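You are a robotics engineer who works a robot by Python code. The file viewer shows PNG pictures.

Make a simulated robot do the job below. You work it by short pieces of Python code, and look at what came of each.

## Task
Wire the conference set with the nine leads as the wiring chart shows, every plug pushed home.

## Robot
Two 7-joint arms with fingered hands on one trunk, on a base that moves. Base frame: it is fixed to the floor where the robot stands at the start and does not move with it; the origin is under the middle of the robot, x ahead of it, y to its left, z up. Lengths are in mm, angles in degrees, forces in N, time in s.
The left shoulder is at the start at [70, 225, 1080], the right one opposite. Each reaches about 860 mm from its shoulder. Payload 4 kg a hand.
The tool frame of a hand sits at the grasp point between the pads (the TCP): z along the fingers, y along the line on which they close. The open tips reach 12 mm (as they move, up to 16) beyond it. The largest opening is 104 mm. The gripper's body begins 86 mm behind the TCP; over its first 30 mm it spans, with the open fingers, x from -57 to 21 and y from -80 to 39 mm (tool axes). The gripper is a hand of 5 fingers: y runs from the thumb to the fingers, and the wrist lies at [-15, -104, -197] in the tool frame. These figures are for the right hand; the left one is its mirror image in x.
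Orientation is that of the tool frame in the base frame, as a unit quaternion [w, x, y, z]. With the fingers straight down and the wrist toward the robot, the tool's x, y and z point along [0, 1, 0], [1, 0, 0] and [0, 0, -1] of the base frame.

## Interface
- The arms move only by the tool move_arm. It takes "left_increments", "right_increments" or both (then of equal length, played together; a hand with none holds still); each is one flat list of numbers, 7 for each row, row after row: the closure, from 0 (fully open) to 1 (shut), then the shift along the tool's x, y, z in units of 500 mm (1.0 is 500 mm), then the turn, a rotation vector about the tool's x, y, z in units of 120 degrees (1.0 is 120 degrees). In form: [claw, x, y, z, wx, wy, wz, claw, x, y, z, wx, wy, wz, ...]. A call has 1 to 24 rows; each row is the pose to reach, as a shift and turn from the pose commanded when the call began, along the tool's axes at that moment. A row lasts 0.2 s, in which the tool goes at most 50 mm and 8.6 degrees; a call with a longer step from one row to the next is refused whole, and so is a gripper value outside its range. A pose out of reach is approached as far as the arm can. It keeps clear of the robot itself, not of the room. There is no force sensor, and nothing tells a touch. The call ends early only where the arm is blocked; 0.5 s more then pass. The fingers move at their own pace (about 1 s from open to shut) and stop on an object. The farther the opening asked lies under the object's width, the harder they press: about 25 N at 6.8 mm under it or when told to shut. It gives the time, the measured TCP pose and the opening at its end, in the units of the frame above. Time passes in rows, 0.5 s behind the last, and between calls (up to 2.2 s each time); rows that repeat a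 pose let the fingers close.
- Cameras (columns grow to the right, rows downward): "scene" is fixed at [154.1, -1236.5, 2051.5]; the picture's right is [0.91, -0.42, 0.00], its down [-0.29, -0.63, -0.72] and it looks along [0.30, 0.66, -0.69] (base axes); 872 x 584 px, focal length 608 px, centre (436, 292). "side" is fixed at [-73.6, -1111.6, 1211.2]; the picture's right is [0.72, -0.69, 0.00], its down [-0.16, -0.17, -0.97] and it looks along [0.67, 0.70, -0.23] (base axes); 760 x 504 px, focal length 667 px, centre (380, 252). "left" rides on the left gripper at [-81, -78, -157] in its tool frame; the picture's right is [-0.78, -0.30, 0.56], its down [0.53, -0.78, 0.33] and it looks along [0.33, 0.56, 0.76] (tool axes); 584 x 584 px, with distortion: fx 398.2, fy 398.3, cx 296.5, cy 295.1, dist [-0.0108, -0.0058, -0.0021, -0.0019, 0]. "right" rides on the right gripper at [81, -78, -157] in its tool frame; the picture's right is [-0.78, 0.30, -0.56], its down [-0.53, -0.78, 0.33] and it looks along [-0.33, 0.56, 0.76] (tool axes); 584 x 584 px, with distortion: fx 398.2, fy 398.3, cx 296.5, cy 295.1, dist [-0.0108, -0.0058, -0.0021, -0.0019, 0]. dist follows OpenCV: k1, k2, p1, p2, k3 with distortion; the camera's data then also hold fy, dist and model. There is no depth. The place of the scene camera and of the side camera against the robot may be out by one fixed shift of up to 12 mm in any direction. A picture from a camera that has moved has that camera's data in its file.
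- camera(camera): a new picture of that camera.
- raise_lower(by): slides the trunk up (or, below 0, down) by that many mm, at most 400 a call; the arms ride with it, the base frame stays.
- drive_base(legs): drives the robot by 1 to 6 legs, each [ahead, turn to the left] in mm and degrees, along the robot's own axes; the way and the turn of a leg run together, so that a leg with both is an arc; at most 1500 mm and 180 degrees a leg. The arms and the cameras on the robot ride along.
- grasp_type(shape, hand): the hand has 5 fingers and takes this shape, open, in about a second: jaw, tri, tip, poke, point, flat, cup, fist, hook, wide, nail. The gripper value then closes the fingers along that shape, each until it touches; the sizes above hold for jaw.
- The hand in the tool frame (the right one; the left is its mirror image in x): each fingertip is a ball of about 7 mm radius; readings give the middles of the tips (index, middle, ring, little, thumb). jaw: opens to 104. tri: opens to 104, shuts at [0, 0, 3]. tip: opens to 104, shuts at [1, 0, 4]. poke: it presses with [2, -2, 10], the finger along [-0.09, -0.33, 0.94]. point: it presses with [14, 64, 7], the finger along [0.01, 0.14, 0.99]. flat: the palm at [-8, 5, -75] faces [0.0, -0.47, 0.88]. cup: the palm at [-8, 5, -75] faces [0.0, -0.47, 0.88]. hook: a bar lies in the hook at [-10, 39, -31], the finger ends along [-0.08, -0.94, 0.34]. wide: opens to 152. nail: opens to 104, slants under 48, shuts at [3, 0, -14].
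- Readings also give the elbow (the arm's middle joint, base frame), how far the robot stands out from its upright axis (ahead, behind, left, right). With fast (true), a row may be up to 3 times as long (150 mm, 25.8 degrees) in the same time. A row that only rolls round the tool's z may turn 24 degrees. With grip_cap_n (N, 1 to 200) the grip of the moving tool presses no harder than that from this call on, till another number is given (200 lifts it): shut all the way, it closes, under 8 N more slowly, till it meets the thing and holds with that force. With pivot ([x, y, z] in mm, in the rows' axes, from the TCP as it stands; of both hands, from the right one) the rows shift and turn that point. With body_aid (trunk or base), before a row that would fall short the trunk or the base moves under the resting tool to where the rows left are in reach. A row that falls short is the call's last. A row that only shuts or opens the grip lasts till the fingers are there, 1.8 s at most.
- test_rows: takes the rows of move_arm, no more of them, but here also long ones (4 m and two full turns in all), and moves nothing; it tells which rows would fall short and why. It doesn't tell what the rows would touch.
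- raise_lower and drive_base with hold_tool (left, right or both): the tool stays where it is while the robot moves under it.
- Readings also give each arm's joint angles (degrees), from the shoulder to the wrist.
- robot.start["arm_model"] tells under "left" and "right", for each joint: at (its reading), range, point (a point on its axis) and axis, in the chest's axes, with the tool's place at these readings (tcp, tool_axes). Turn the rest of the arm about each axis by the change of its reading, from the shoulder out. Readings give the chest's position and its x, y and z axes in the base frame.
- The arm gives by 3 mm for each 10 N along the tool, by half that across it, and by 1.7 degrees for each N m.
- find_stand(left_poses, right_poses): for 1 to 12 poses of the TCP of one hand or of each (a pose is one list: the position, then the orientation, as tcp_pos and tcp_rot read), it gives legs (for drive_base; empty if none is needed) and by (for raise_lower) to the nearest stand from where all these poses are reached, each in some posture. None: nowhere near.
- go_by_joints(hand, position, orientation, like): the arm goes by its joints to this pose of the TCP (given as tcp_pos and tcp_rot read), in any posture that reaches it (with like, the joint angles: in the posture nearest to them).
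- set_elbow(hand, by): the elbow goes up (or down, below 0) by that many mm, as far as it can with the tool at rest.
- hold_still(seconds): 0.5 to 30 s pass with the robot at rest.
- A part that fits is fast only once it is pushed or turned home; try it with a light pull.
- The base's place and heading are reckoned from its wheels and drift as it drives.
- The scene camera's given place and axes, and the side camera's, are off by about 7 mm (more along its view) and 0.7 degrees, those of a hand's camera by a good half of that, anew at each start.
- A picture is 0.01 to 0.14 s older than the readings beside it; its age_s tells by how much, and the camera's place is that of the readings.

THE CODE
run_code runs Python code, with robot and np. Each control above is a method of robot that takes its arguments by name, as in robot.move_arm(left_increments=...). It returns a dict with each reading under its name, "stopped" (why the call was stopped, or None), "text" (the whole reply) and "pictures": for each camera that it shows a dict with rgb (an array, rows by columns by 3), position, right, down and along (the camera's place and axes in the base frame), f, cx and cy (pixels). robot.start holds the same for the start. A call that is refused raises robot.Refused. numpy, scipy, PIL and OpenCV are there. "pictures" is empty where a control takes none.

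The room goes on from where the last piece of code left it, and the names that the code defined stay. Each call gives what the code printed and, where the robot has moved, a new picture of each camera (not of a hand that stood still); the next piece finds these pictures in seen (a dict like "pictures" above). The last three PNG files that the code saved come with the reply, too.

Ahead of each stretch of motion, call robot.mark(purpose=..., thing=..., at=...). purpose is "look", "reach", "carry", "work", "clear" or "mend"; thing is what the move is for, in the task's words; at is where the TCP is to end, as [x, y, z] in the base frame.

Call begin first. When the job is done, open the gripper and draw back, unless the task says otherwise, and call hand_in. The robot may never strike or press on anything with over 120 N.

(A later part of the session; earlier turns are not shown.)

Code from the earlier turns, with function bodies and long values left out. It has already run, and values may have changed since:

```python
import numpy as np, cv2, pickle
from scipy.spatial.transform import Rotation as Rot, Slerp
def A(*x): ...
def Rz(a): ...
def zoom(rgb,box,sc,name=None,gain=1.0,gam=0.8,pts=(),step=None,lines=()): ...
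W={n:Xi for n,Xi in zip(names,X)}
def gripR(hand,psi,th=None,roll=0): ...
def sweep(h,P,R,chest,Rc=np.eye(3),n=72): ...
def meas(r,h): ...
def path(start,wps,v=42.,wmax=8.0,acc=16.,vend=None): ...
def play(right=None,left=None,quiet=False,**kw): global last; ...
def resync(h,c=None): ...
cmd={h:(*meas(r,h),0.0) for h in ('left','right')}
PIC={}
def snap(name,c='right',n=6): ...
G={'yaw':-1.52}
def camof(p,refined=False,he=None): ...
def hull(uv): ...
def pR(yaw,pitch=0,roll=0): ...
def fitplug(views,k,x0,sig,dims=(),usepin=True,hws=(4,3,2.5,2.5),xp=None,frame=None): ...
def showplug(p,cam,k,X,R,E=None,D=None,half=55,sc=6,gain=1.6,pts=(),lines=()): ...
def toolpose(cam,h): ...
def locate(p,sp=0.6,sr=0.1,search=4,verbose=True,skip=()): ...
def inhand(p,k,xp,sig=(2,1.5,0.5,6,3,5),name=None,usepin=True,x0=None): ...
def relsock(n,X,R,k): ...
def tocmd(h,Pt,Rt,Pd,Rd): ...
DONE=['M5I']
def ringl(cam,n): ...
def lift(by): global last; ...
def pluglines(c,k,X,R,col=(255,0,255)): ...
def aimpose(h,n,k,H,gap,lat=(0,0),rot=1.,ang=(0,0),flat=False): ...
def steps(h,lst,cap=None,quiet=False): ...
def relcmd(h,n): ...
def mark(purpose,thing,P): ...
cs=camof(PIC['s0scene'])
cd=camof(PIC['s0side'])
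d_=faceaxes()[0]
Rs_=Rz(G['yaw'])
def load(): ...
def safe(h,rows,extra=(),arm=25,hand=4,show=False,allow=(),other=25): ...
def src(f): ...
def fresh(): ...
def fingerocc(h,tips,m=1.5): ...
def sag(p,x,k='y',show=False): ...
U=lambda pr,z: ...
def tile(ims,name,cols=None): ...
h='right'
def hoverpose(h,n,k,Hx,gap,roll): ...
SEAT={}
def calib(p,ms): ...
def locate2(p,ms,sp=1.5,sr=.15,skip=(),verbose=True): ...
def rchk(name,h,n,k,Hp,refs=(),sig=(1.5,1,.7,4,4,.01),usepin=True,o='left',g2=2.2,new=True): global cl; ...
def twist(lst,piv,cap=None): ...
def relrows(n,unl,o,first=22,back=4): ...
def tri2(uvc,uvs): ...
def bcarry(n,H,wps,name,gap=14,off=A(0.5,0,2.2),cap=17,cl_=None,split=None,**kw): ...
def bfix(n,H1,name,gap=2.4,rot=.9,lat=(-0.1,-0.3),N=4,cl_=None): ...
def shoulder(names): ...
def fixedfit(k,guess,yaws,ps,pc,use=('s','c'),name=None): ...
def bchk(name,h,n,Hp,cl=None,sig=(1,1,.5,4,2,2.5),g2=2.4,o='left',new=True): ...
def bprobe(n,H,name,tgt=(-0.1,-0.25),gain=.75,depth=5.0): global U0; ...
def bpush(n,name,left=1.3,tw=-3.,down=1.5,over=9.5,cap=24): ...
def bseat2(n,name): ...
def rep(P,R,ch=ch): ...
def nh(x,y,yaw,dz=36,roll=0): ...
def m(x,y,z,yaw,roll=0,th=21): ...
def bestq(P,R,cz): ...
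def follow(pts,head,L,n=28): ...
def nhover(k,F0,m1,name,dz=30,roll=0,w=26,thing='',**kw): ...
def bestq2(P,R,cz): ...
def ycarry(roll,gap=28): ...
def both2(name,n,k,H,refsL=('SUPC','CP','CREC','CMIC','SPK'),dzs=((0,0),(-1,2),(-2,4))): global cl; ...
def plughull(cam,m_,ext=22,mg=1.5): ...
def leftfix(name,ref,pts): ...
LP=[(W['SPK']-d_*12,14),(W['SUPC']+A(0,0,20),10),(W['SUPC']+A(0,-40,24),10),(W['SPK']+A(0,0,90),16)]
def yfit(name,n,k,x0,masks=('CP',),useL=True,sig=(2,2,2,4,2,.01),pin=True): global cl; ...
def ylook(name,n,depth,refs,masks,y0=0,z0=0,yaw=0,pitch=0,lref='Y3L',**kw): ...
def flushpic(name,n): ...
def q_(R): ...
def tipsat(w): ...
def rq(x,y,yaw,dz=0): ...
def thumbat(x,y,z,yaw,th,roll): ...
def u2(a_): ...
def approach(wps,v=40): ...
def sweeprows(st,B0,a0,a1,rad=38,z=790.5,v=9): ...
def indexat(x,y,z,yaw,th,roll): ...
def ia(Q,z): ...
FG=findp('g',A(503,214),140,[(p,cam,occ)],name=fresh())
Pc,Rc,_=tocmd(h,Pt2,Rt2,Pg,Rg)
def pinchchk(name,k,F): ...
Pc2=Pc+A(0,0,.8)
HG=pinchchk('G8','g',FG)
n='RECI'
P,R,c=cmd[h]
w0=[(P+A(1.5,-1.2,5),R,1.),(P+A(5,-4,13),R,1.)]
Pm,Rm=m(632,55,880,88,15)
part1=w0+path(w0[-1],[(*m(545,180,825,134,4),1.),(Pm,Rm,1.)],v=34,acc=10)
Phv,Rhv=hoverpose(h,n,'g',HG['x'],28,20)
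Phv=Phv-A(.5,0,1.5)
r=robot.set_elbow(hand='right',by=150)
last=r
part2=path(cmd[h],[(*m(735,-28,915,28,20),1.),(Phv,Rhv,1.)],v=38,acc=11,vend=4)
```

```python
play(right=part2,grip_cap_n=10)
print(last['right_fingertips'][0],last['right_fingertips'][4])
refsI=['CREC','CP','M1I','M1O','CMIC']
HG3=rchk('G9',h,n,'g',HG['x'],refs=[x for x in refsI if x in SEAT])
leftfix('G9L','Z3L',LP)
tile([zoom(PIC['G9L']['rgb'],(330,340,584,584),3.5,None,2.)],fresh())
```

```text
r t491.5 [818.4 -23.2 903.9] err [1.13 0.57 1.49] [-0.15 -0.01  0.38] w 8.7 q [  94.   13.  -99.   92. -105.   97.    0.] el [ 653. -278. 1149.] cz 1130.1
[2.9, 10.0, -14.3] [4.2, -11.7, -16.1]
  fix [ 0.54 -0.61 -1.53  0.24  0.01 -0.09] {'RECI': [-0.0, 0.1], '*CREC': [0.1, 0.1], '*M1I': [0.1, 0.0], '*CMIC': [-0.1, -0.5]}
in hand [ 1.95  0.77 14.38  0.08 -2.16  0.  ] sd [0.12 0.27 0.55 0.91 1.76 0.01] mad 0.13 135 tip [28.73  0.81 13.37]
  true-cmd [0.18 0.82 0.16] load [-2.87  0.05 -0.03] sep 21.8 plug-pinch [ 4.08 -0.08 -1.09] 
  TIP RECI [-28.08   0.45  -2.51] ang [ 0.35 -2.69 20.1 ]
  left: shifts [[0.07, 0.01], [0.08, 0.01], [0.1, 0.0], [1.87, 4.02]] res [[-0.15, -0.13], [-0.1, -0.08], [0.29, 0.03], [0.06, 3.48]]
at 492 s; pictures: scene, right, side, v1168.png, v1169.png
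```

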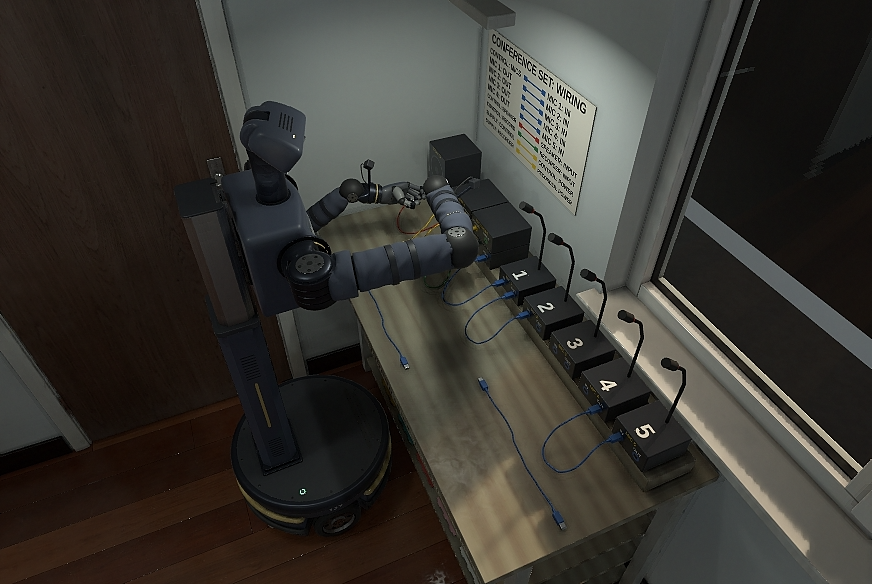

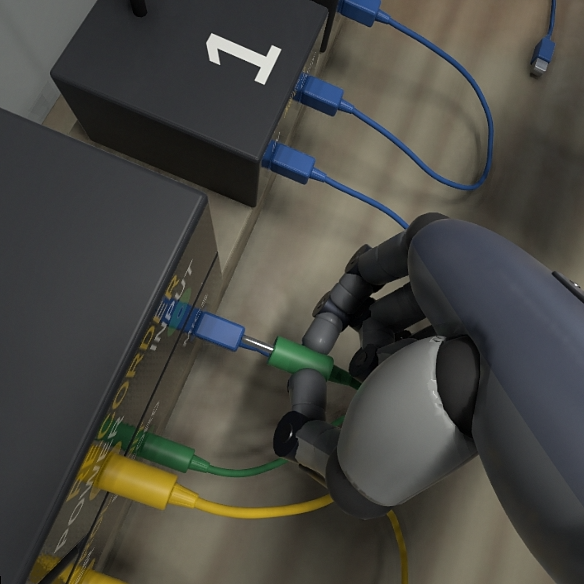

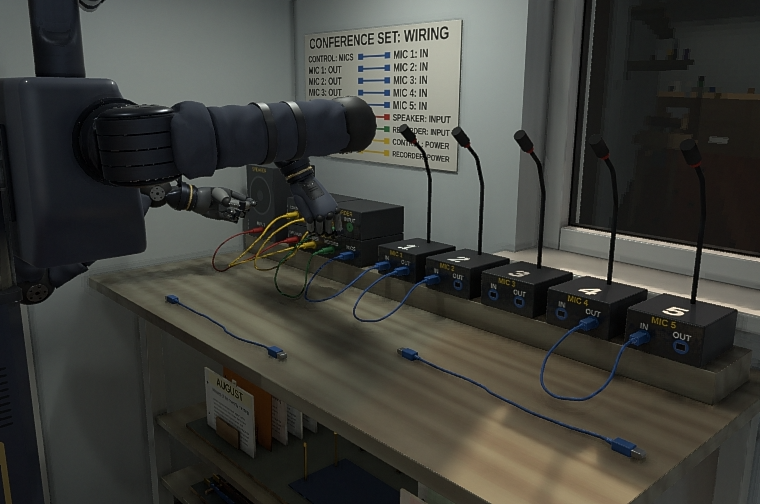

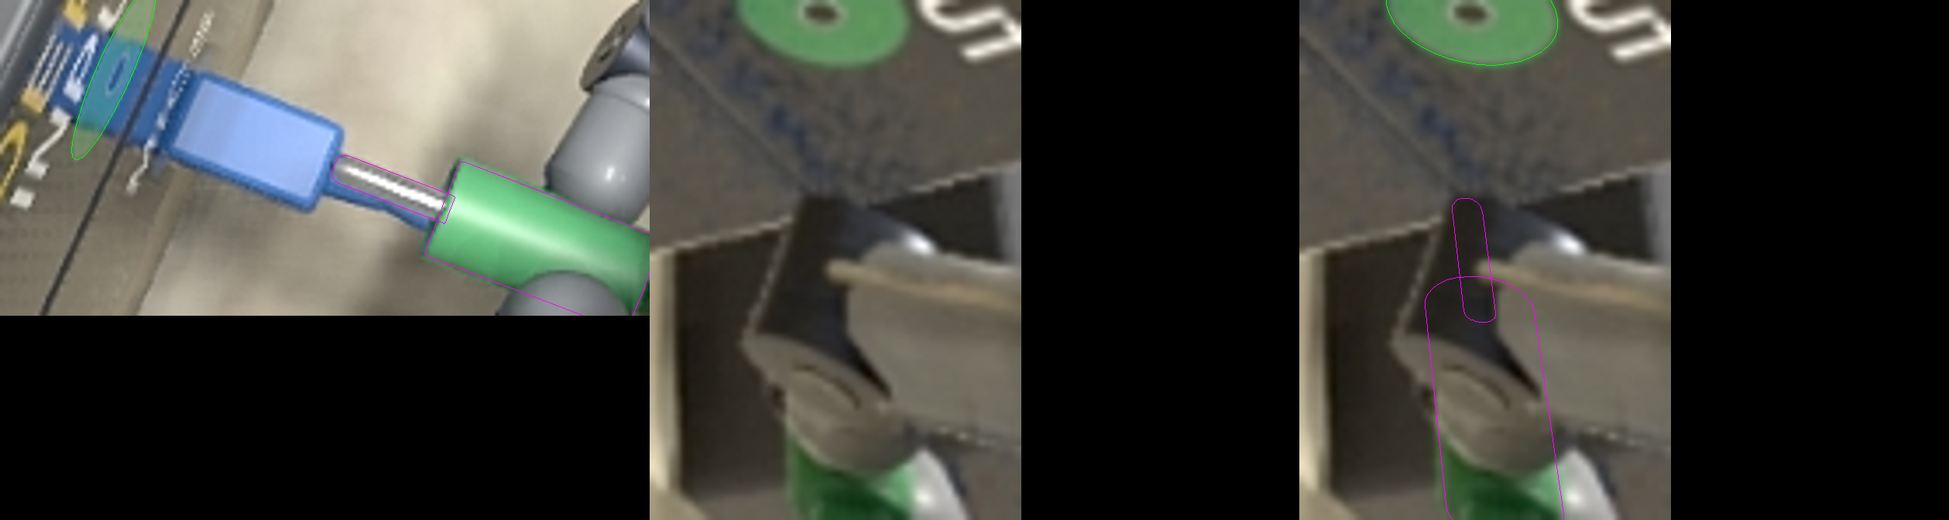

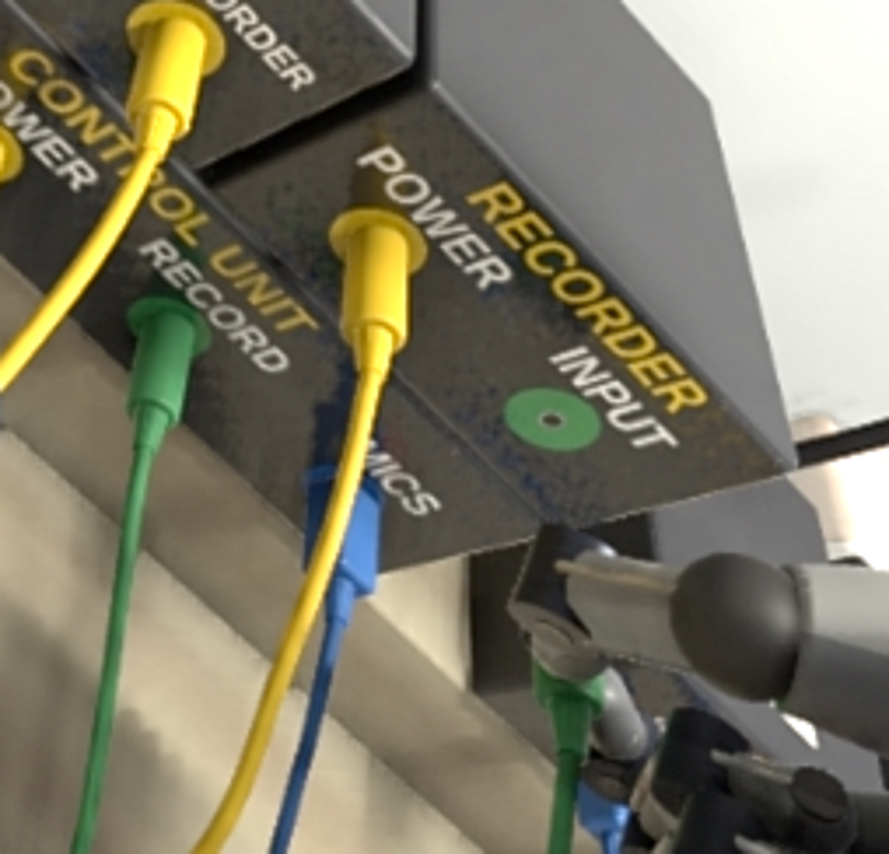

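```python
pL=PIC['G9L']; LP3=LP[:3]; leftfix('G9L','Z3L',LP3); cl=camof(pL,True); print(cl.C, cl.proj(W[n]))
cl2=locate(pL,1.5,.15,skip=list(DONE),verbose=True); print(cl2.proj(W[n]))
def knuck(Pt,Rt,K=A(3,-38.5,-18),r=8.3,hw=9):
    a_=np.linspace(0,2*np.pi,25); return [np.array([Pt+Rt@(K+A(s*hw,r*np.cos(x),r*np.sin(x))) for x in a_]) for s in (-1,1)]
ims=[]
for roll,gap in ((0,28),(6,8),(10,8),(14,8)):
    Q=Rot.from_rotvec(d_*np.radians(roll)).as_matrix(); T=HG3['Xw']+HG3['Rw'][:,0]*26.8; T2=W[n]-d_*gap if roll else T
    f=lambda X:T2+(X-T)@Q.T
    Pt_,Rt_=f(HG3['Pt']),Q@HG3['Rt']; X_=f(HG3['Xw']); c2=cl2.proj(T2)
    ims.append(zoom(pL['rgb'],(*(c2-A(25,15)),*(c2+A(25,50))),8,None,2.2,lines=pluglines(cl2,'g',X_,Q@HG3['Rw'])+[(cl2.proj(k_),(255,255,0)) for k_ in knuck(Pt_,Rt_)]))
tile(ims,fresh())
pc=snap('G9c','side',10); u=cs.proj(HG3['Xw']); tile([zoom(pc['rgb'],(*(u-A(25,20)),*(u+A(35,20))),14,None,2.2),zoom(pc['rgb'],(*(u-A(25,20)),*(u+A(35,20))),14,None,2.2,lines=pluglines(cs,'g',HG3['Xw'],HG3['Rw'])+[(ringl(cs,n),(0,255,0))])],fresh())
```

```text
left: shifts [[0.07, 0.01], [0.08, 0.01], [0.1, 0.0]] res [[0.0, -0.01], [0.0, 0.01], [-0.01, -0.01]]
[ 641.69  242.03 1072.53] [487.39 459.59]
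located [ 0.04 -0.44  0.86 -0.03 -0.01 -0.01] {'RECI': ([-0.01, 0.0], 72)}
[487.24 459.39]
at 492 s; pictures: v1170.png, v1171.png
```

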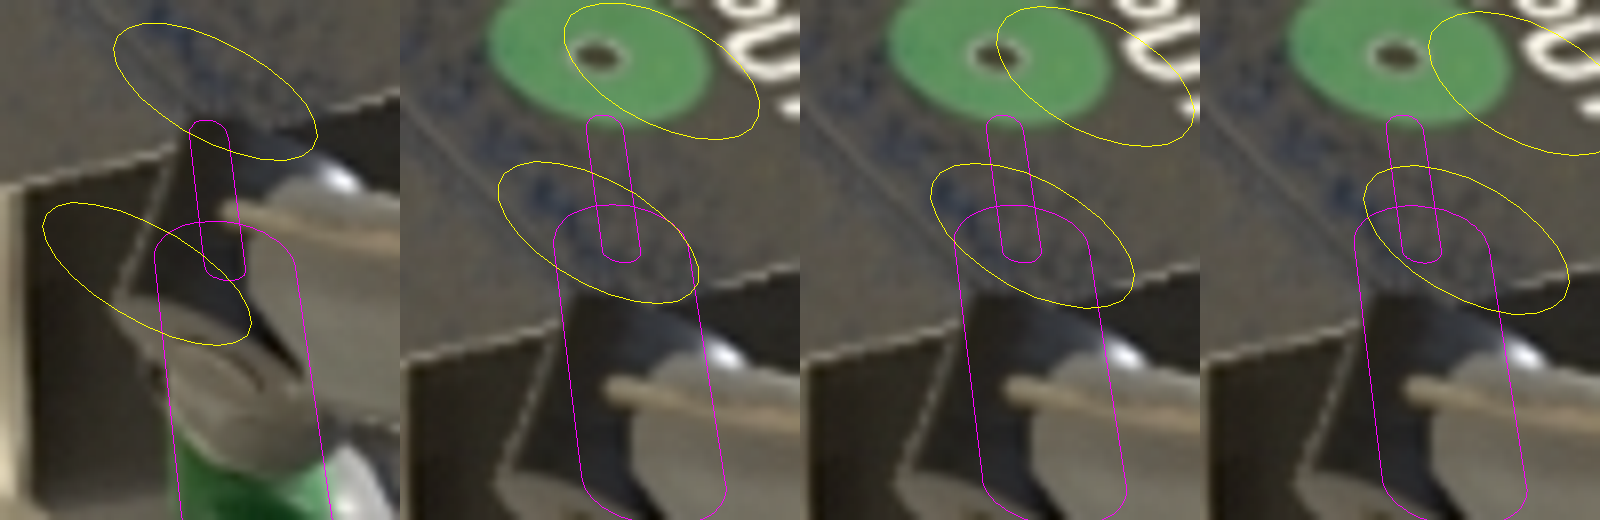

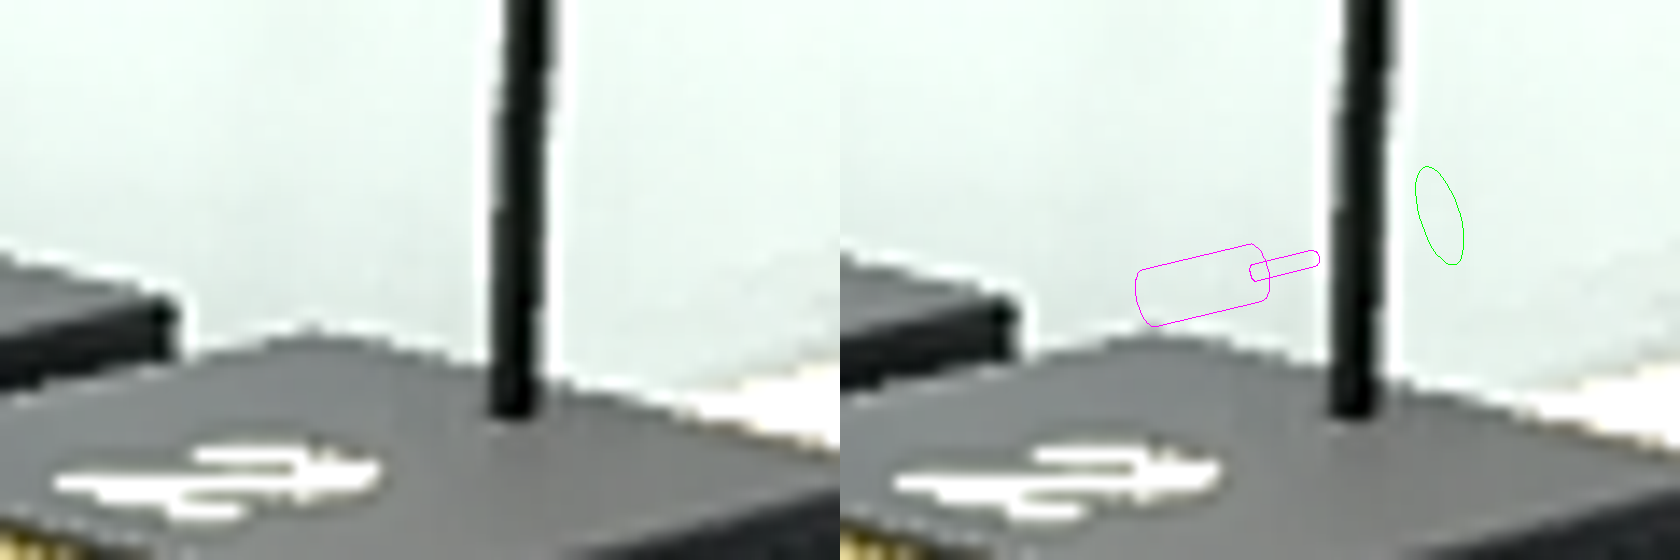

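```python
u=cd.proj(HG3['Xw']); tile([zoom(pc['rgb'],(*(u-A(20,18)),*(u+A(32,18))),16,None,2.2),zoom(pc['rgb'],(*(u-A(20,18)),*(u+A(32,18))),16,None,2.2,lines=pluglines(cd,'g',HG3['Xw'],HG3['Rw'])+[(ringl(cd,n),(0,255,0))])],fresh())
F9=yfit('G9',n,'g',np.r_[HG3['Xw'],G['yaw'],-1,0],masks=(),sig=(2,2,1,4,2,.01))
calib(PIC['G9'],['CREC','RECP','M1I','M1O','M2I'])
```

```text
TIP (array([-28.09,   0.53,  -1.92]), array([ 0.51, -1.58, -0.  ])) centre [-54.88   0.29  -1.18] sd [0.08 0.08 0.26 0.31 1.25] mad 0.13 true-cmd [0.18 0.82 0.16]
  seat CREC [-0.09  0.01  0.  ] mad 0.07
  seat RECP [-0.05 -0.37  0.  ] mad 0.16
  seat M1I [-0.5   0.89 -0.  ] mad 0.07
  seat M1O [-0.49  1.29 -0.  ] mad 0.17
at 492 s; pictures: v1172.png, v1173.png
```

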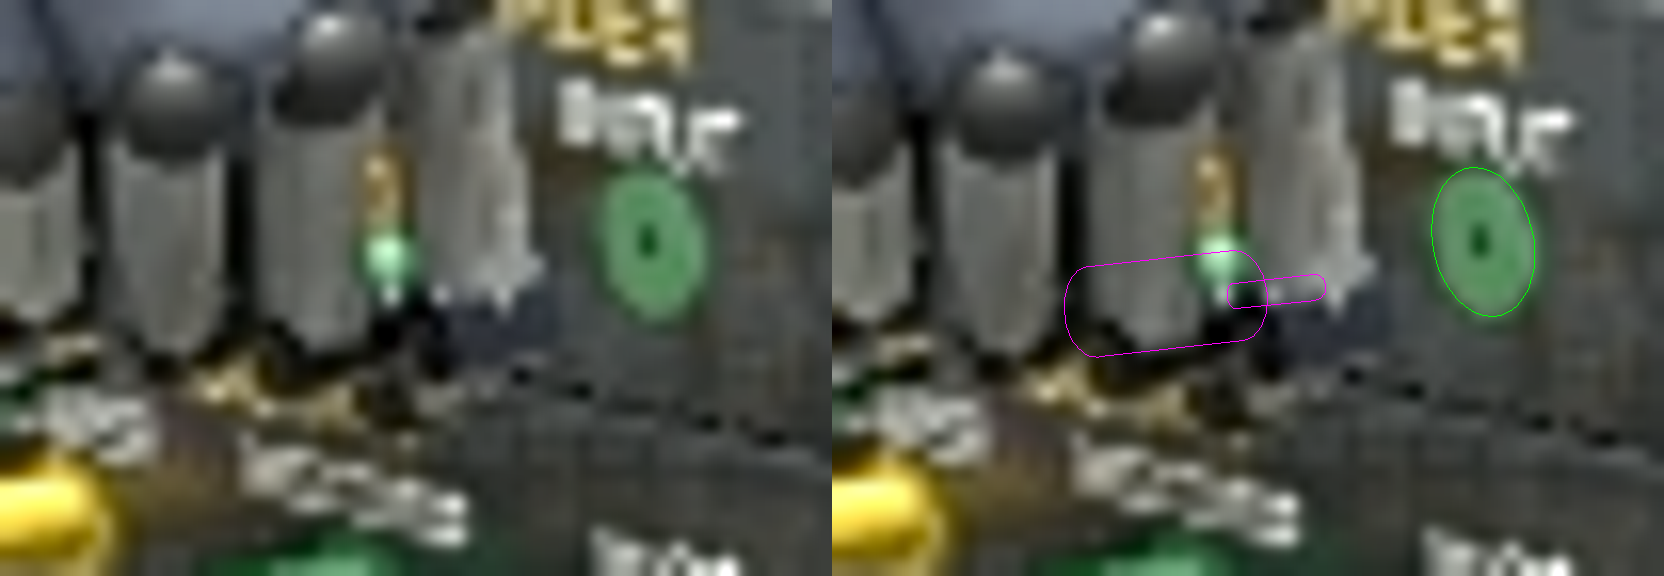

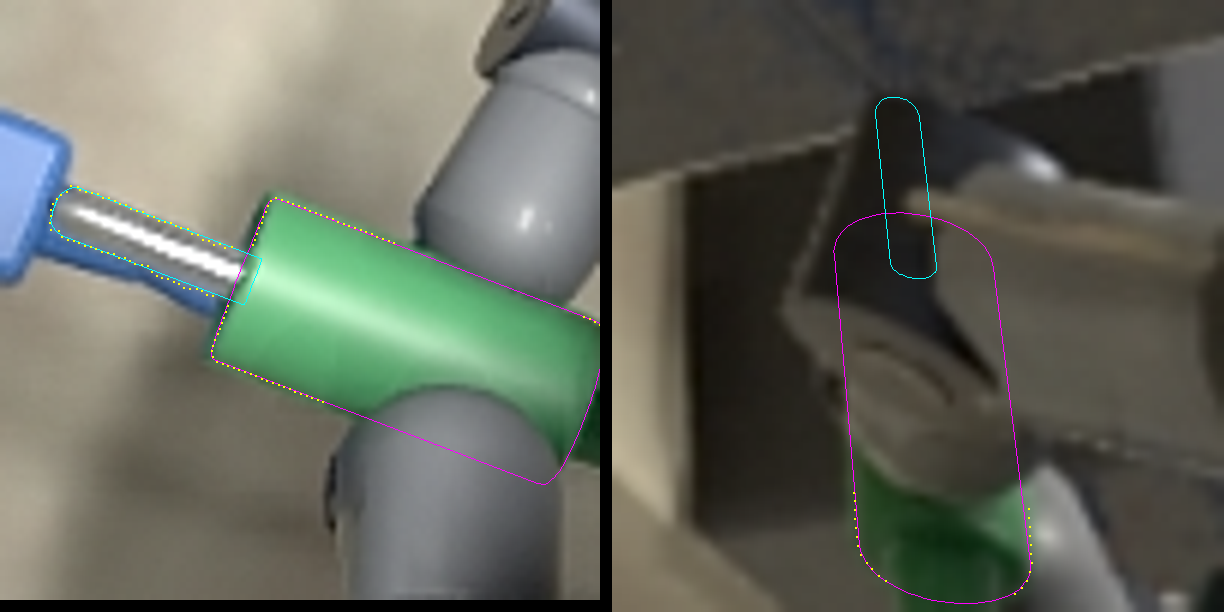

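```python
Q=Rot.from_rotvec(d_*np.radians(11)).as_matrix(); T=F9['X']+F9['R'][:,0]*26.8; T2=W[n]+Rs_@A(-9,0,-.9)
Pc,Rc,_=tocmd(h,F9['Pt'],F9['Rt'],T2+Q@(F9['Pt']-T),Q@F9['Rt']); print(Rs_.T@(Pc-cmd[h][0]))
rows=path(cmd[h],[(Pc,Rc,1.)],v=12,acc=6,vend=3)
if safe(h,rows,extra=[(Pc+d_*23,Rc,1.)]):
    mark('carry','green lead plug to RECORDER INPUT',Pc)
    play(right=rows,grip_cap_n=19)
    LP=LP3; refsI=['CREC','RECP','M1I','M1O']
    F10=ylook('G10',n,-9,refsI,(),pitch=0,lref='G9L')
```

```text
[19.09  1.89  2.02]
5 rows; err 0.0 margin 19 end 28 step 6 q [  92.   19.  -96.   93. -106.   89.   -1.] elbow [ 647. -312. 1139.] {('mics', 'hand'): 43, ('stack', 'hand'): 10} other None | every row is in reach 
r t492.7 [837.2 -23.9 905.1] err [ 0.79 -1.48  0.67] [-0.5  -0.21  0.09] w 7.1 q [  92.   18.  -96.   92. -106.   89.   -2.] el [ 648. -310. 1141.] cz 1130.1
  left: shifts [[-0.31, -0.11], [-0.31, -0.21], [-0.33, -0.22]] res [[-0.0, -0.0], [0.02, -0.0], [-0.02, 0.0]]
  fix [ 0.7   0.67 -1.29  0.08  0.11 -0.05] {'*CREC': [-0.1, -0.1], '*RECP': [0.1, 0.1], '*M1I': [0.0, 0.0], '*M1O': [-0.0, -0.1]}
  load [-1.15  0.05  0.54] [2.9, 10.0, -14.3] [0.9, -10.8, -15.8] cmd [-38.01   5.6  -13.14]
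  TIP (array([-9.26, -0.01, -0.21]), array([-0.08, -0.37, -0.  ])) centre [-36.06   0.03  -0.04] sd [0.09 0.07 0.31 0.33 1.45] mad 0.15 true-cmd [0.55 0.85 0.61]
at 493 s; pictures: scene, right, side, v1174.png
```

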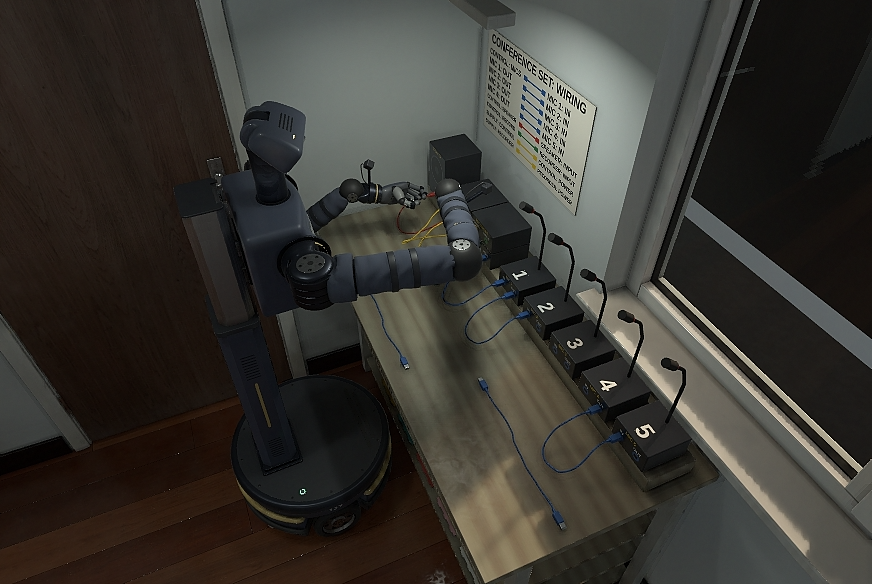

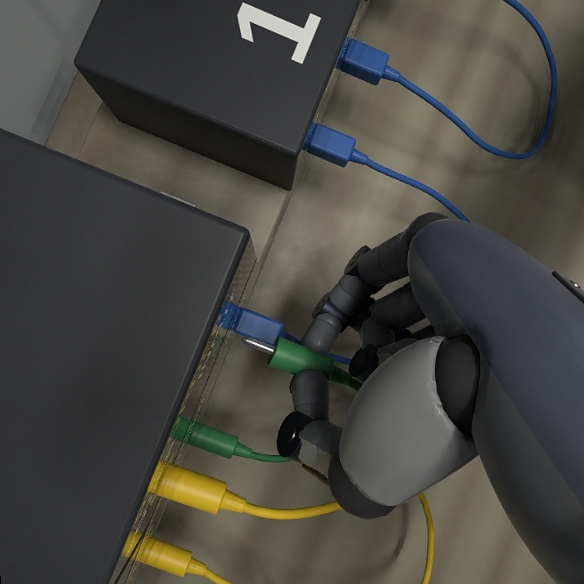

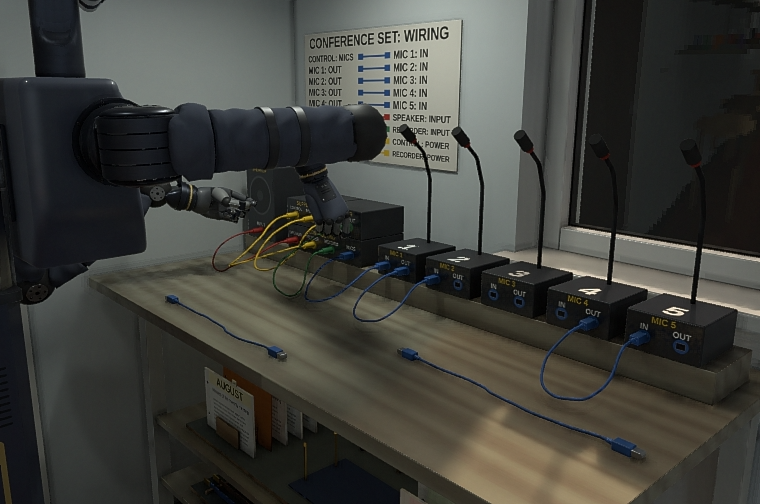

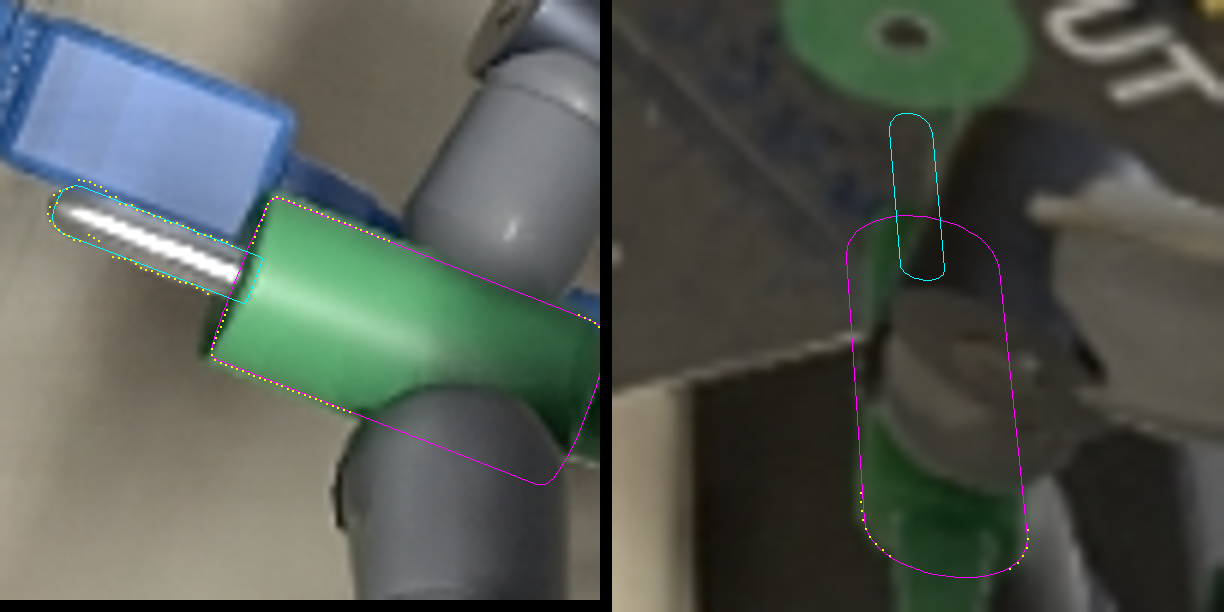

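```python
pL=snap('G10L','left',12); leftfix('G10L','G9L',LP); cl=camof(pL,True); c2=cl.proj(W[n]-d_*22)
tile([zoom(pL['rgb'],(*(c2-A(22,30)),*(c2+A(26,50))),13,None,3.,step=5),zoom(pL['rgb'],(*(c2-A(22,30)),*(c2+A(26,50))),13,None,3.,lines=pluglines(cl,'g',F10['X']+A(0,0,.9),Rz(G['yaw'])@pR(0,7))+[(ringl(cl,n),(0,255,0))])],fresh())
```

```text
left: shifts [[-0.32, -0.11], [-0.31, -0.21], [-0.34, -0.22]] res [[-0.0, -0.0], [0.02, -0.0], [-0.02, 0.0]]
at 493 s; pictures: v1175.png
```

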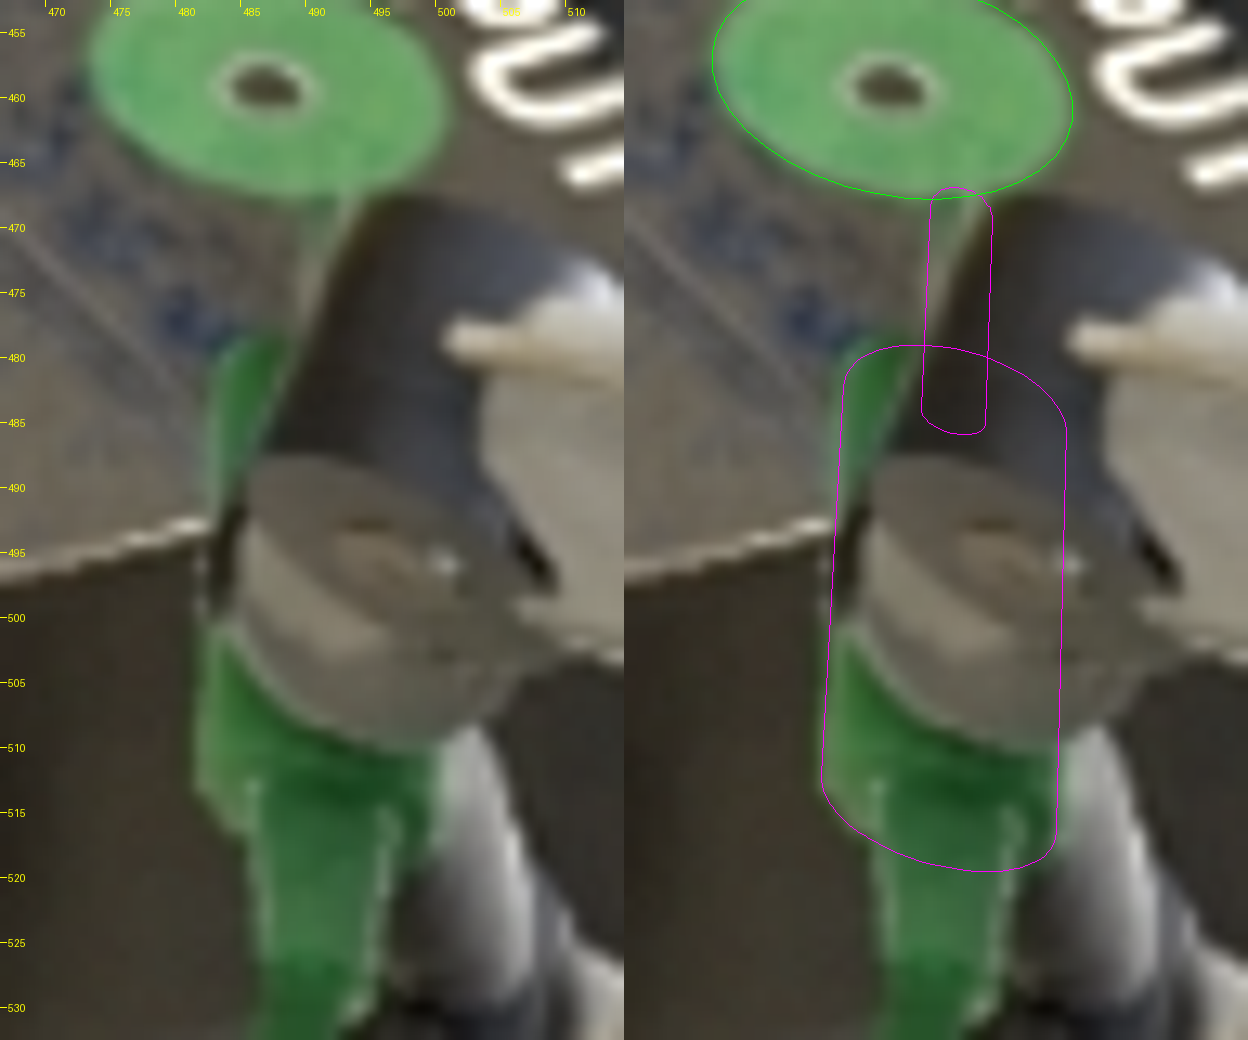

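```python
def gfit(name,x0,poly,sig=(2,2,2,4,6,.01),masks=('CMIC',)):
    p=PIC[name]; pL=PIC[name+'L']; cam=camof(p,True); cl=camof(pL,True); Pt,Rt=toolpose(cam,h)
    occ=fingerocc(h,p['r'][h+'_fingertips'])+[plughull(cam,m_) for m_ in masks]
    Fx=fitplug([(p,cam,occ),(pL,cl,[hull(np.array(poly,float))])],'g',x0,sig,usepin=False,hws=(2.2,1.8,1.6))
    print('  TIP',relsock(n,Fx['X'],Fx['R'],'g'),'centre',Rs_.T@(Fx['X']-W[n]),'sd',Fx['sd'][:5],'mad %.2f'%Fx['mad'])
    tile([showplug(p,cam,'g',Fx['X'],Fx['R'],Fx['Es'][0],half=50,sc=6),showplug(pL,cl,'g',Fx['X'],Fx['R'],Fx['Es'][1],half=34,sc=9)],fresh()); Fx.update(Pt=Pt,Rt=Rt,cam=cam,Xw=Fx['X'],Rw=Fx['R']); return Fx
poly=[(492,465),(486.5,480),(483.5,488),(480,490),(480,501),(486,507),(497,511),(512,508),(520,470)]
F10=gfit('G10',np.r_[F10['X']+A(0,0,.8),G['yaw'],5.5,0],poly)
```

```text
TIP (array([-9.36,  0.26,  1.37]), array([ 0.39,  2.35, -0.  ])) centre [-36.14   0.08   0.27] sd [0.12 0.08 0.32 0.53 1.86] mad 0.06
at 493 s; pictures: v1176.png
```

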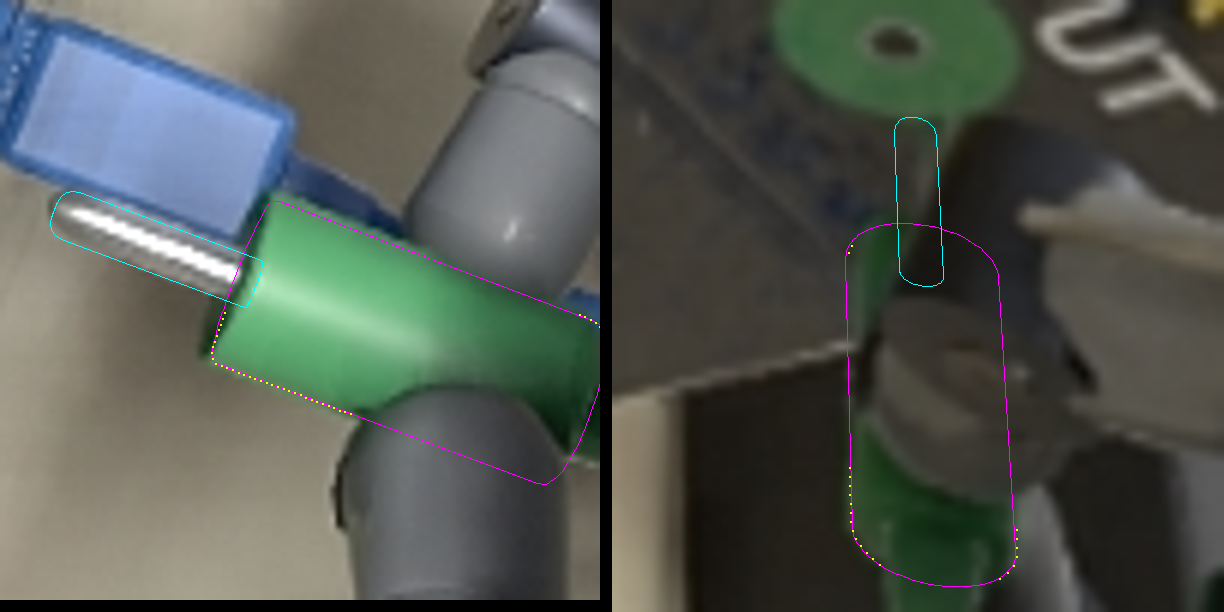

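```python
im=pL['rgb'].astype(float); g=im[...,1]-(im[...,0]+im[...,2])/2; Y=im@A(.3,.59,.11)
np.set_printoptions(linewidth=220)
print('cols',list(range(478,497)))
for y in (469,471,473,475,481,483,485,487,503,506,509,512): print(y,np.round(g[y,478:497]).astype(int),' | ',np.round(Y[y,478:497]).astype(int))
for pit,dz in ((2.35,.27),(4,.5),(5.5,.75),(7,.95)):
    X_=W[n]+Rs_@A(-36.1,.05,dz); L_=pluglines(cl,'g',X_,Rz(G['yaw'])@pR(0,pit)); out_=[]
    for k_,ys in ((0,(483,486,506,510)),(1,(470,473))):
        c_=np.array(L_[k_][0]); 
        for y in ys:
            xs=[a_[0]+(y-a_[1])/(b_[1]-a_[1])*(b_[0]-a_[0]) for a_,b_ in zip(c_,np.roll(c_,-1,0)) if (a_[1]-y)*(b_[1]-y)<0]; out_.append(round(min(xs),2))
    print(pit,dz,out_,'tip z %.1f'%(dz+26.8*np.sin(np.radians(pit))))
```

```text
cols [478, 479, 480, 481, 482, 483, 484, 485, 486, 487, 488, 489, 490, 491, 492, 493, 494, 495, 496]
469 [0 0 0 1 1 1 1 2 3 3 4 5 7 8 8 6 5 3 2]  |  [20 22 22 22 21 20 22 22 21 22 23 24 24 24 27 34 24 14 10]
471 [0 0 0 0 0 0 0 0 1 1 2 3 5 6 5 4 2 1 1]  |  [19 16 17 19 19 17 17 20 21 22 21 22 26 27 29 21 12 10 10]
473 [0 0 0 0 0 1 0 0 0 1 1 2 3 3 2 2 1 1 0]  |  [24 24 22 21 22 21 21 18 19 20 20 23 29 29 19 11  8  8 10]
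475 [ 0  0 -1  0  0  0  0  0  1  1  1  1  2  1  1  1  0  0  0]  |  [21 21 17 16 20 20 20 21 21 20 19 23 31 25 12  8  8  9 11]
481 [ 0  0  0  1  3  7 12 14 15 12  8  4  2  0  0  0  0  0  0]  |  [22 25 20 21 21 23 25 21 18 16 20 17  9  7  7  8  9 11 12]
483 [ 0  0  0  1  4  8 13 15 14 10  5  2  0  0  0  0  0  0  0]  |  [21 21 23 23 20 25 24 21 19 19 17 10  8  8  7  8  9  9 11]
485 [ 0  0  0  2  4  9 13 13 10  6  3  1  0  0  0  0  0  0  0]  |  [26 24 26 25 26 30 24 21 21 19 10  8  8  8  8  9  9 11 12]
487 [ 1  0  1  1  4  9 11 10  6  3  1  1  1  0  0  1  0  0  0]  |  [25 25 24 25 28 31 24 21 19 13  9  9  9  9  9  9 10 12 14]
503 [ 0  0  1  4  8 11 11  8  5  2  1  1  1  1  2  1  1  1  2]  |  [11 12 12 11 19 27 22 26 32 26 24 23 24 28 30 29 28 27 26]
506 [ 1  0  1  4  9 14 15 15 12  9  6  4  2  2  1  1  2  1  1]  |  [12 12 12 13 22 27 22 19 16 20 28 27 24 24 24 25 25 24 24]
509 [ 0  1  2  5 10 15 17 17 16 15 13 12 10  8  6  5  4  4  4]  |  [12 12 12 14 28 28 25 23 21 20 17 14 13 14 15 21 24 23 23]
512 [ 1  1  2  5  9 13 14 14 14 14 14 13 13 12 12 11 11 11 11]  |  [12 12 12 14 28 28 25 24 24 21 18 16 15 14 14 14 14 13 13]
2.35 0.27 [np.float64(481.53), np.float64(481.57), np.float64(482.01), np.float64(482.09), np.float64(487.03), np.float64(487.13)] tip z 1.4
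4 0.5 [np.float64(482.18), np.float64(482.16), np.float64(482.04), np.float64(482.02), np.float64(488.11), np.float64(488.13)] tip z 2.4
5.5 0.75 [np.float64(482.83), np.float64(482.74), np.float64(482.11), np.float64(481.99), np.float64(489.12), np.float64(489.07)] tip z 3.3
7 0.95 [np.float64(483.41), np.float64(483.24), np.float64(482.12), np.float64(481.9), np.float64(490.08), np.float64(489.95)] tip z 4.2
at 493 s; pictures: none, as the robot has not moved
```

```python
F10['Xw']=W[n]+Rs_@A(-36.1,0.05,.8); F10['Rw']=Rz(G['yaw'])@pR(0.2,6.1)
Pc,Rc,_=aimpose(h,n,'g',F10,5,rot=.85); print(Rs_.T@(Pc-cmd[h][0]))
rows=path(cmd[h],[(Pc,Rc,1.)],v=6,acc=4,vend=2)
if safe(h,rows,extra=[(Pc+d_*19,Rc,1.)]):
    play(right=rows,grip_cap_n=19)
    p=snap('G11',h,5); pL=snap('G11L','left',12); leftfix('G11L','G9L',LP); cl=camof(pL,True); cam=locate2(p,refsI)
    F11=yfit('G11',n,'g',np.r_[W[n]+Rs_@A(-31.8,0,-.3),G['yaw'],1,0],masks=(),useL=False,sig=(2,2,.3,4,.3,.01))
    c2=cl.proj(W[n]-d_*20)
    tile([zoom(pL['rgb'],(*(c2-A(22,30)),*(c2+A(26,45))),13,None,3.,step=5),zoom(pL['rgb'],(*(c2-A(22,30)),*(c2+A(26,45))),13,None,3.,lines=pluglines(cl,'g',F11['X'],F11['R'])+[(ringl(cl,n),(0,255,0))])],fresh())
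```

```text
[ 3.12 -0.06 -1.05]
3 rows; err 0.0 margin 25 end 25 step 5 q [  92.   18.  -94.   87. -101.   90.   -6.] elbow [ 649. -305. 1138.] {('mics', 'hand'): 43, ('stack', 'hand'): 8} other None | every row is in reach 
r t493.7 [841.  -22.  904.7] err [1.47 0.56 1.32] [-0.33 -0.24  0.27] w 7.1 q [  92.   17.  -94.   87. -101.   90.   -6.] el [ 648. -306. 1138.] cz 1130.1
  left: shifts [[-0.13, -0.04], [-0.11, -0.05], [-0.14, -0.04]] res [[-0.0, 0.0], [0.01, -0.0], [-0.02, 0.0]]
  fix [ 1.23 -0.08 -1.22  0.11  0.03 -0.06] {'*CREC': [0.0, -0.1], '*RECP': [0.0, 0.1], '*M1I': [-0.0, 0.1], '*M1O': [0.0, -0.1]}
  TIP (array([-5.58, -0.1 ,  0.22]), array([-0.49,  0.99, -0.  ])) centre [-32.38   0.13  -0.24] sd [0.1  0.07 0.29 0.3  0.3 ] mad 0.11 true-cmd [0.19 1.27 0.35]
at 494 s; pictures: scene, right, side, v1177.png, v1178.png
```

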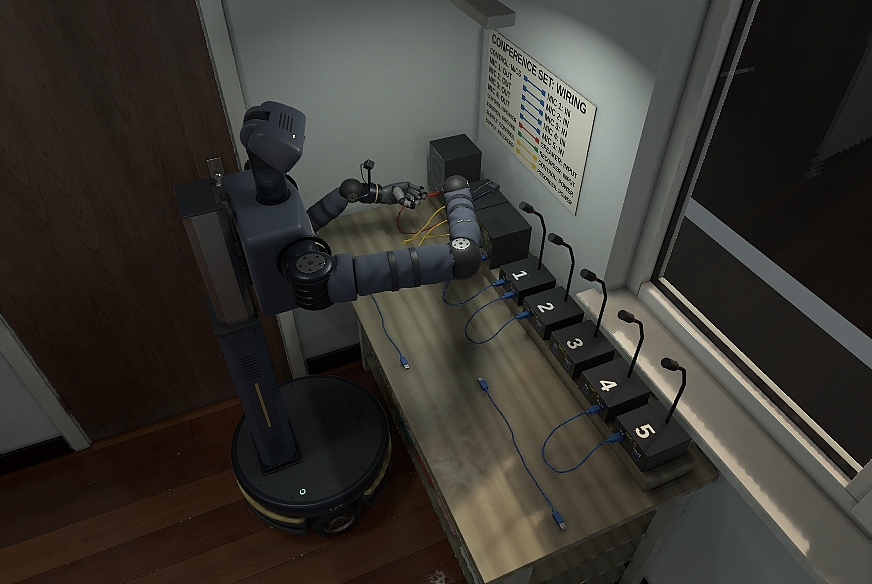

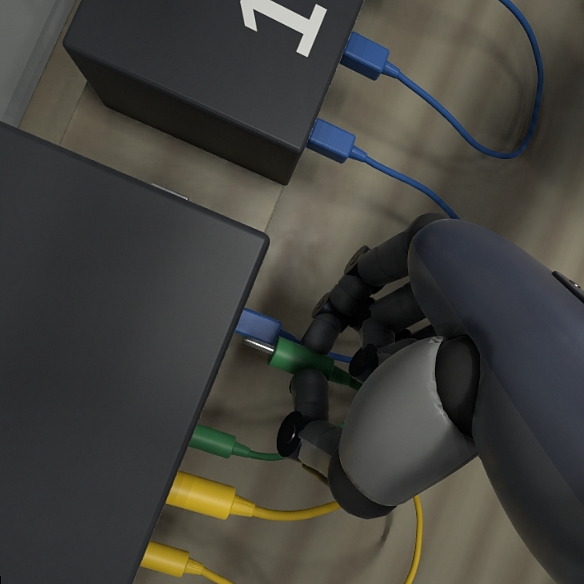

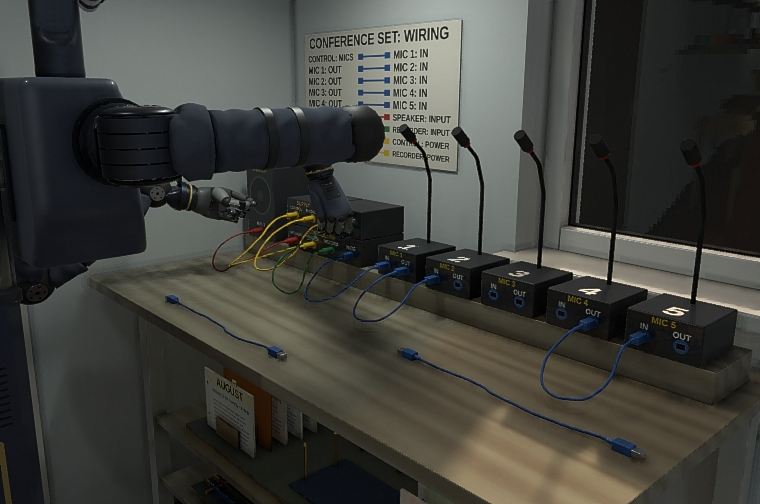

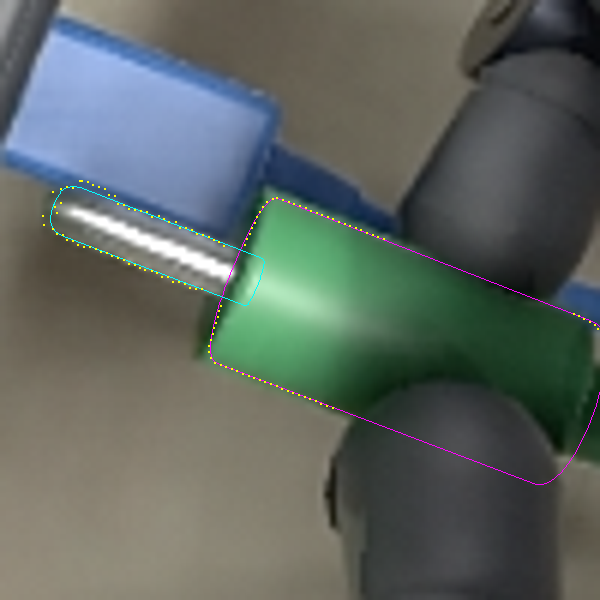

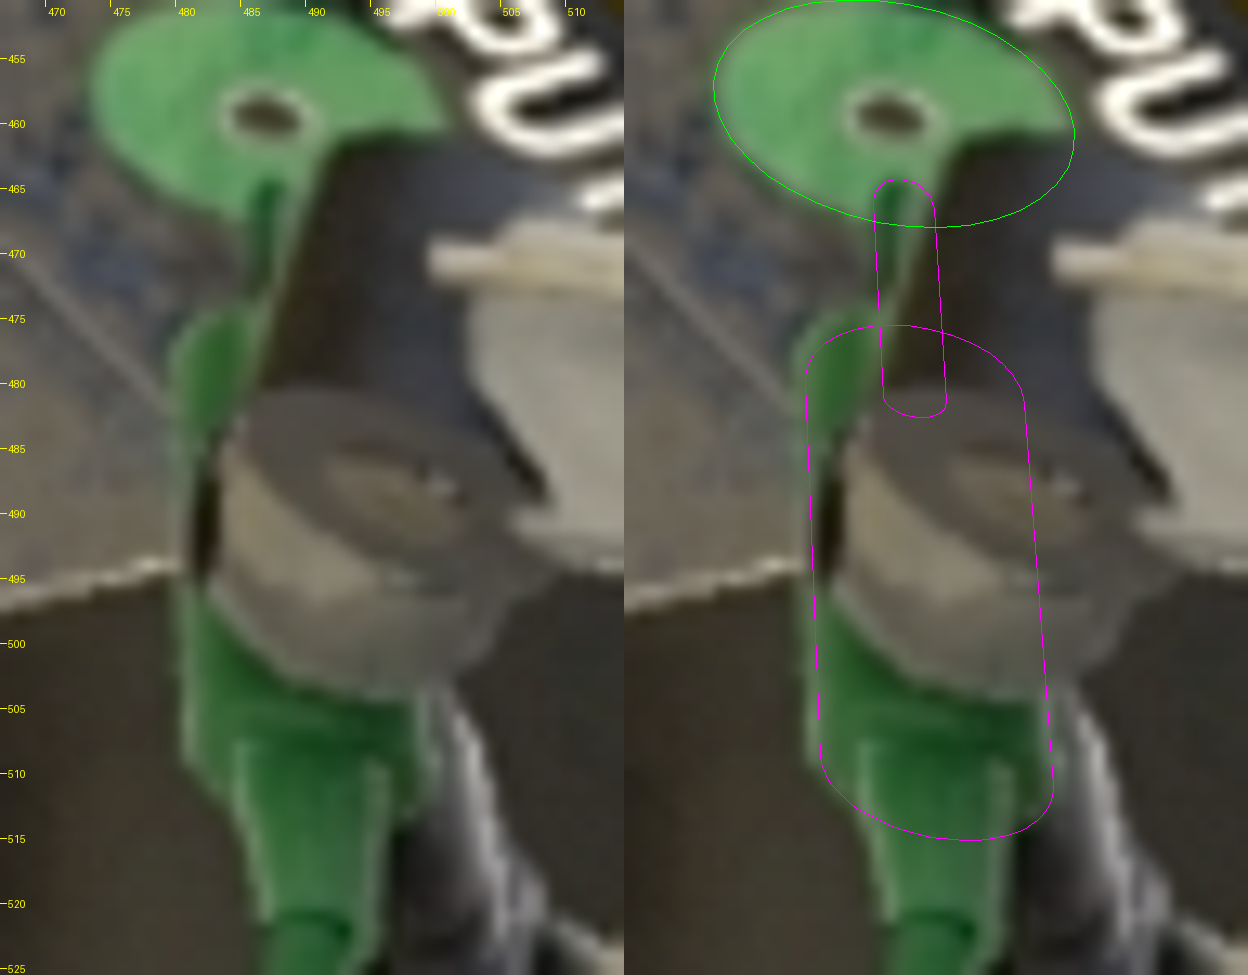

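```python
mark('work','green lead plug into RECORDER INPUT',cmd[h][0]+d_*9.6)
steps(h,[(3,0,.2),(5.8,0,.2),(8,0,.2),(9.7,0,.2)],cap=19)
def glook(name,depth):
    global cl
    p=snap(name,h,5); pL=snap(name+'L','left',10); leftfix(name+'L','G9L',LP); cl=camof(pL,True); cam=locate2(p,refsI)
    print('  load',load(),last[h+'_fingertips'][0],last[h+'_fingertips'][4],'cmd',relcmd(h,n))
    F=yfit(name,n,'g',np.r_[W[n]+Rs_@A(depth-26.8,0,-.3),G['yaw'],1,0],masks=(),useL=False,sig=(2,2,.3,4,.3,.01),pin=False)
    c2=cl.proj(W[n]-d_*14)
    tile([zoom(pL['rgb'],(*(c2-A(22,26)),*(c2+A(26,42))),12,None,3.,step=5),zoom(pL['rgb'],(*(c2-A(22,26)),*(c2+A(26,42))),12,None,3.,lines=pluglines(cl,'g',F['X'],F['R'])+[(ringl(cl,n),(0,255,0))])],fresh()); return F
F12=glook('G12',3)
```

```text
r t494.9 [849.2 -21.8 905.1] err [-0.02  1.04  1.52] [-0.34 -0.35  0.24] w 7.2 q [  92.   16.  -94.   85. -101.   90.   -8.] el [ 649. -300. 1139.] cz 1130.2
  left: shifts [[0.29, 0.17], [-0.09, -0.01], [-0.2, -0.06]] res [[-0.0, 0.0], [0.02, -0.01], [-0.02, 0.01]]
  fix [-0.63 -0.07 -1.21  0.09  0.05 -0.08] {'*CREC': [0.0, -0.1], '*RECP': [0.0, 0.1], '*M1I': [-0.1, 0.0], '*M1O': [0.0, -0.0]}
  load [-2.87 -2.82  0.54] [4.6, 10.0, -14.6] [1.2, -10.4, -16.4] cmd [-25.19   5.54 -13.99]
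  TIP (array([2.9 , 0.22, 0.21]), array([-0.44,  0.99, -0.  ])) centre [-23.89   0.43  -0.26] sd [0.1  0.07 0.29 0.4  0.3 ] mad 0.10 true-cmd [-0.76  1.64  0.62]
at 495 s; pictures: scene, right, side, v1179.png, v1180.png
```

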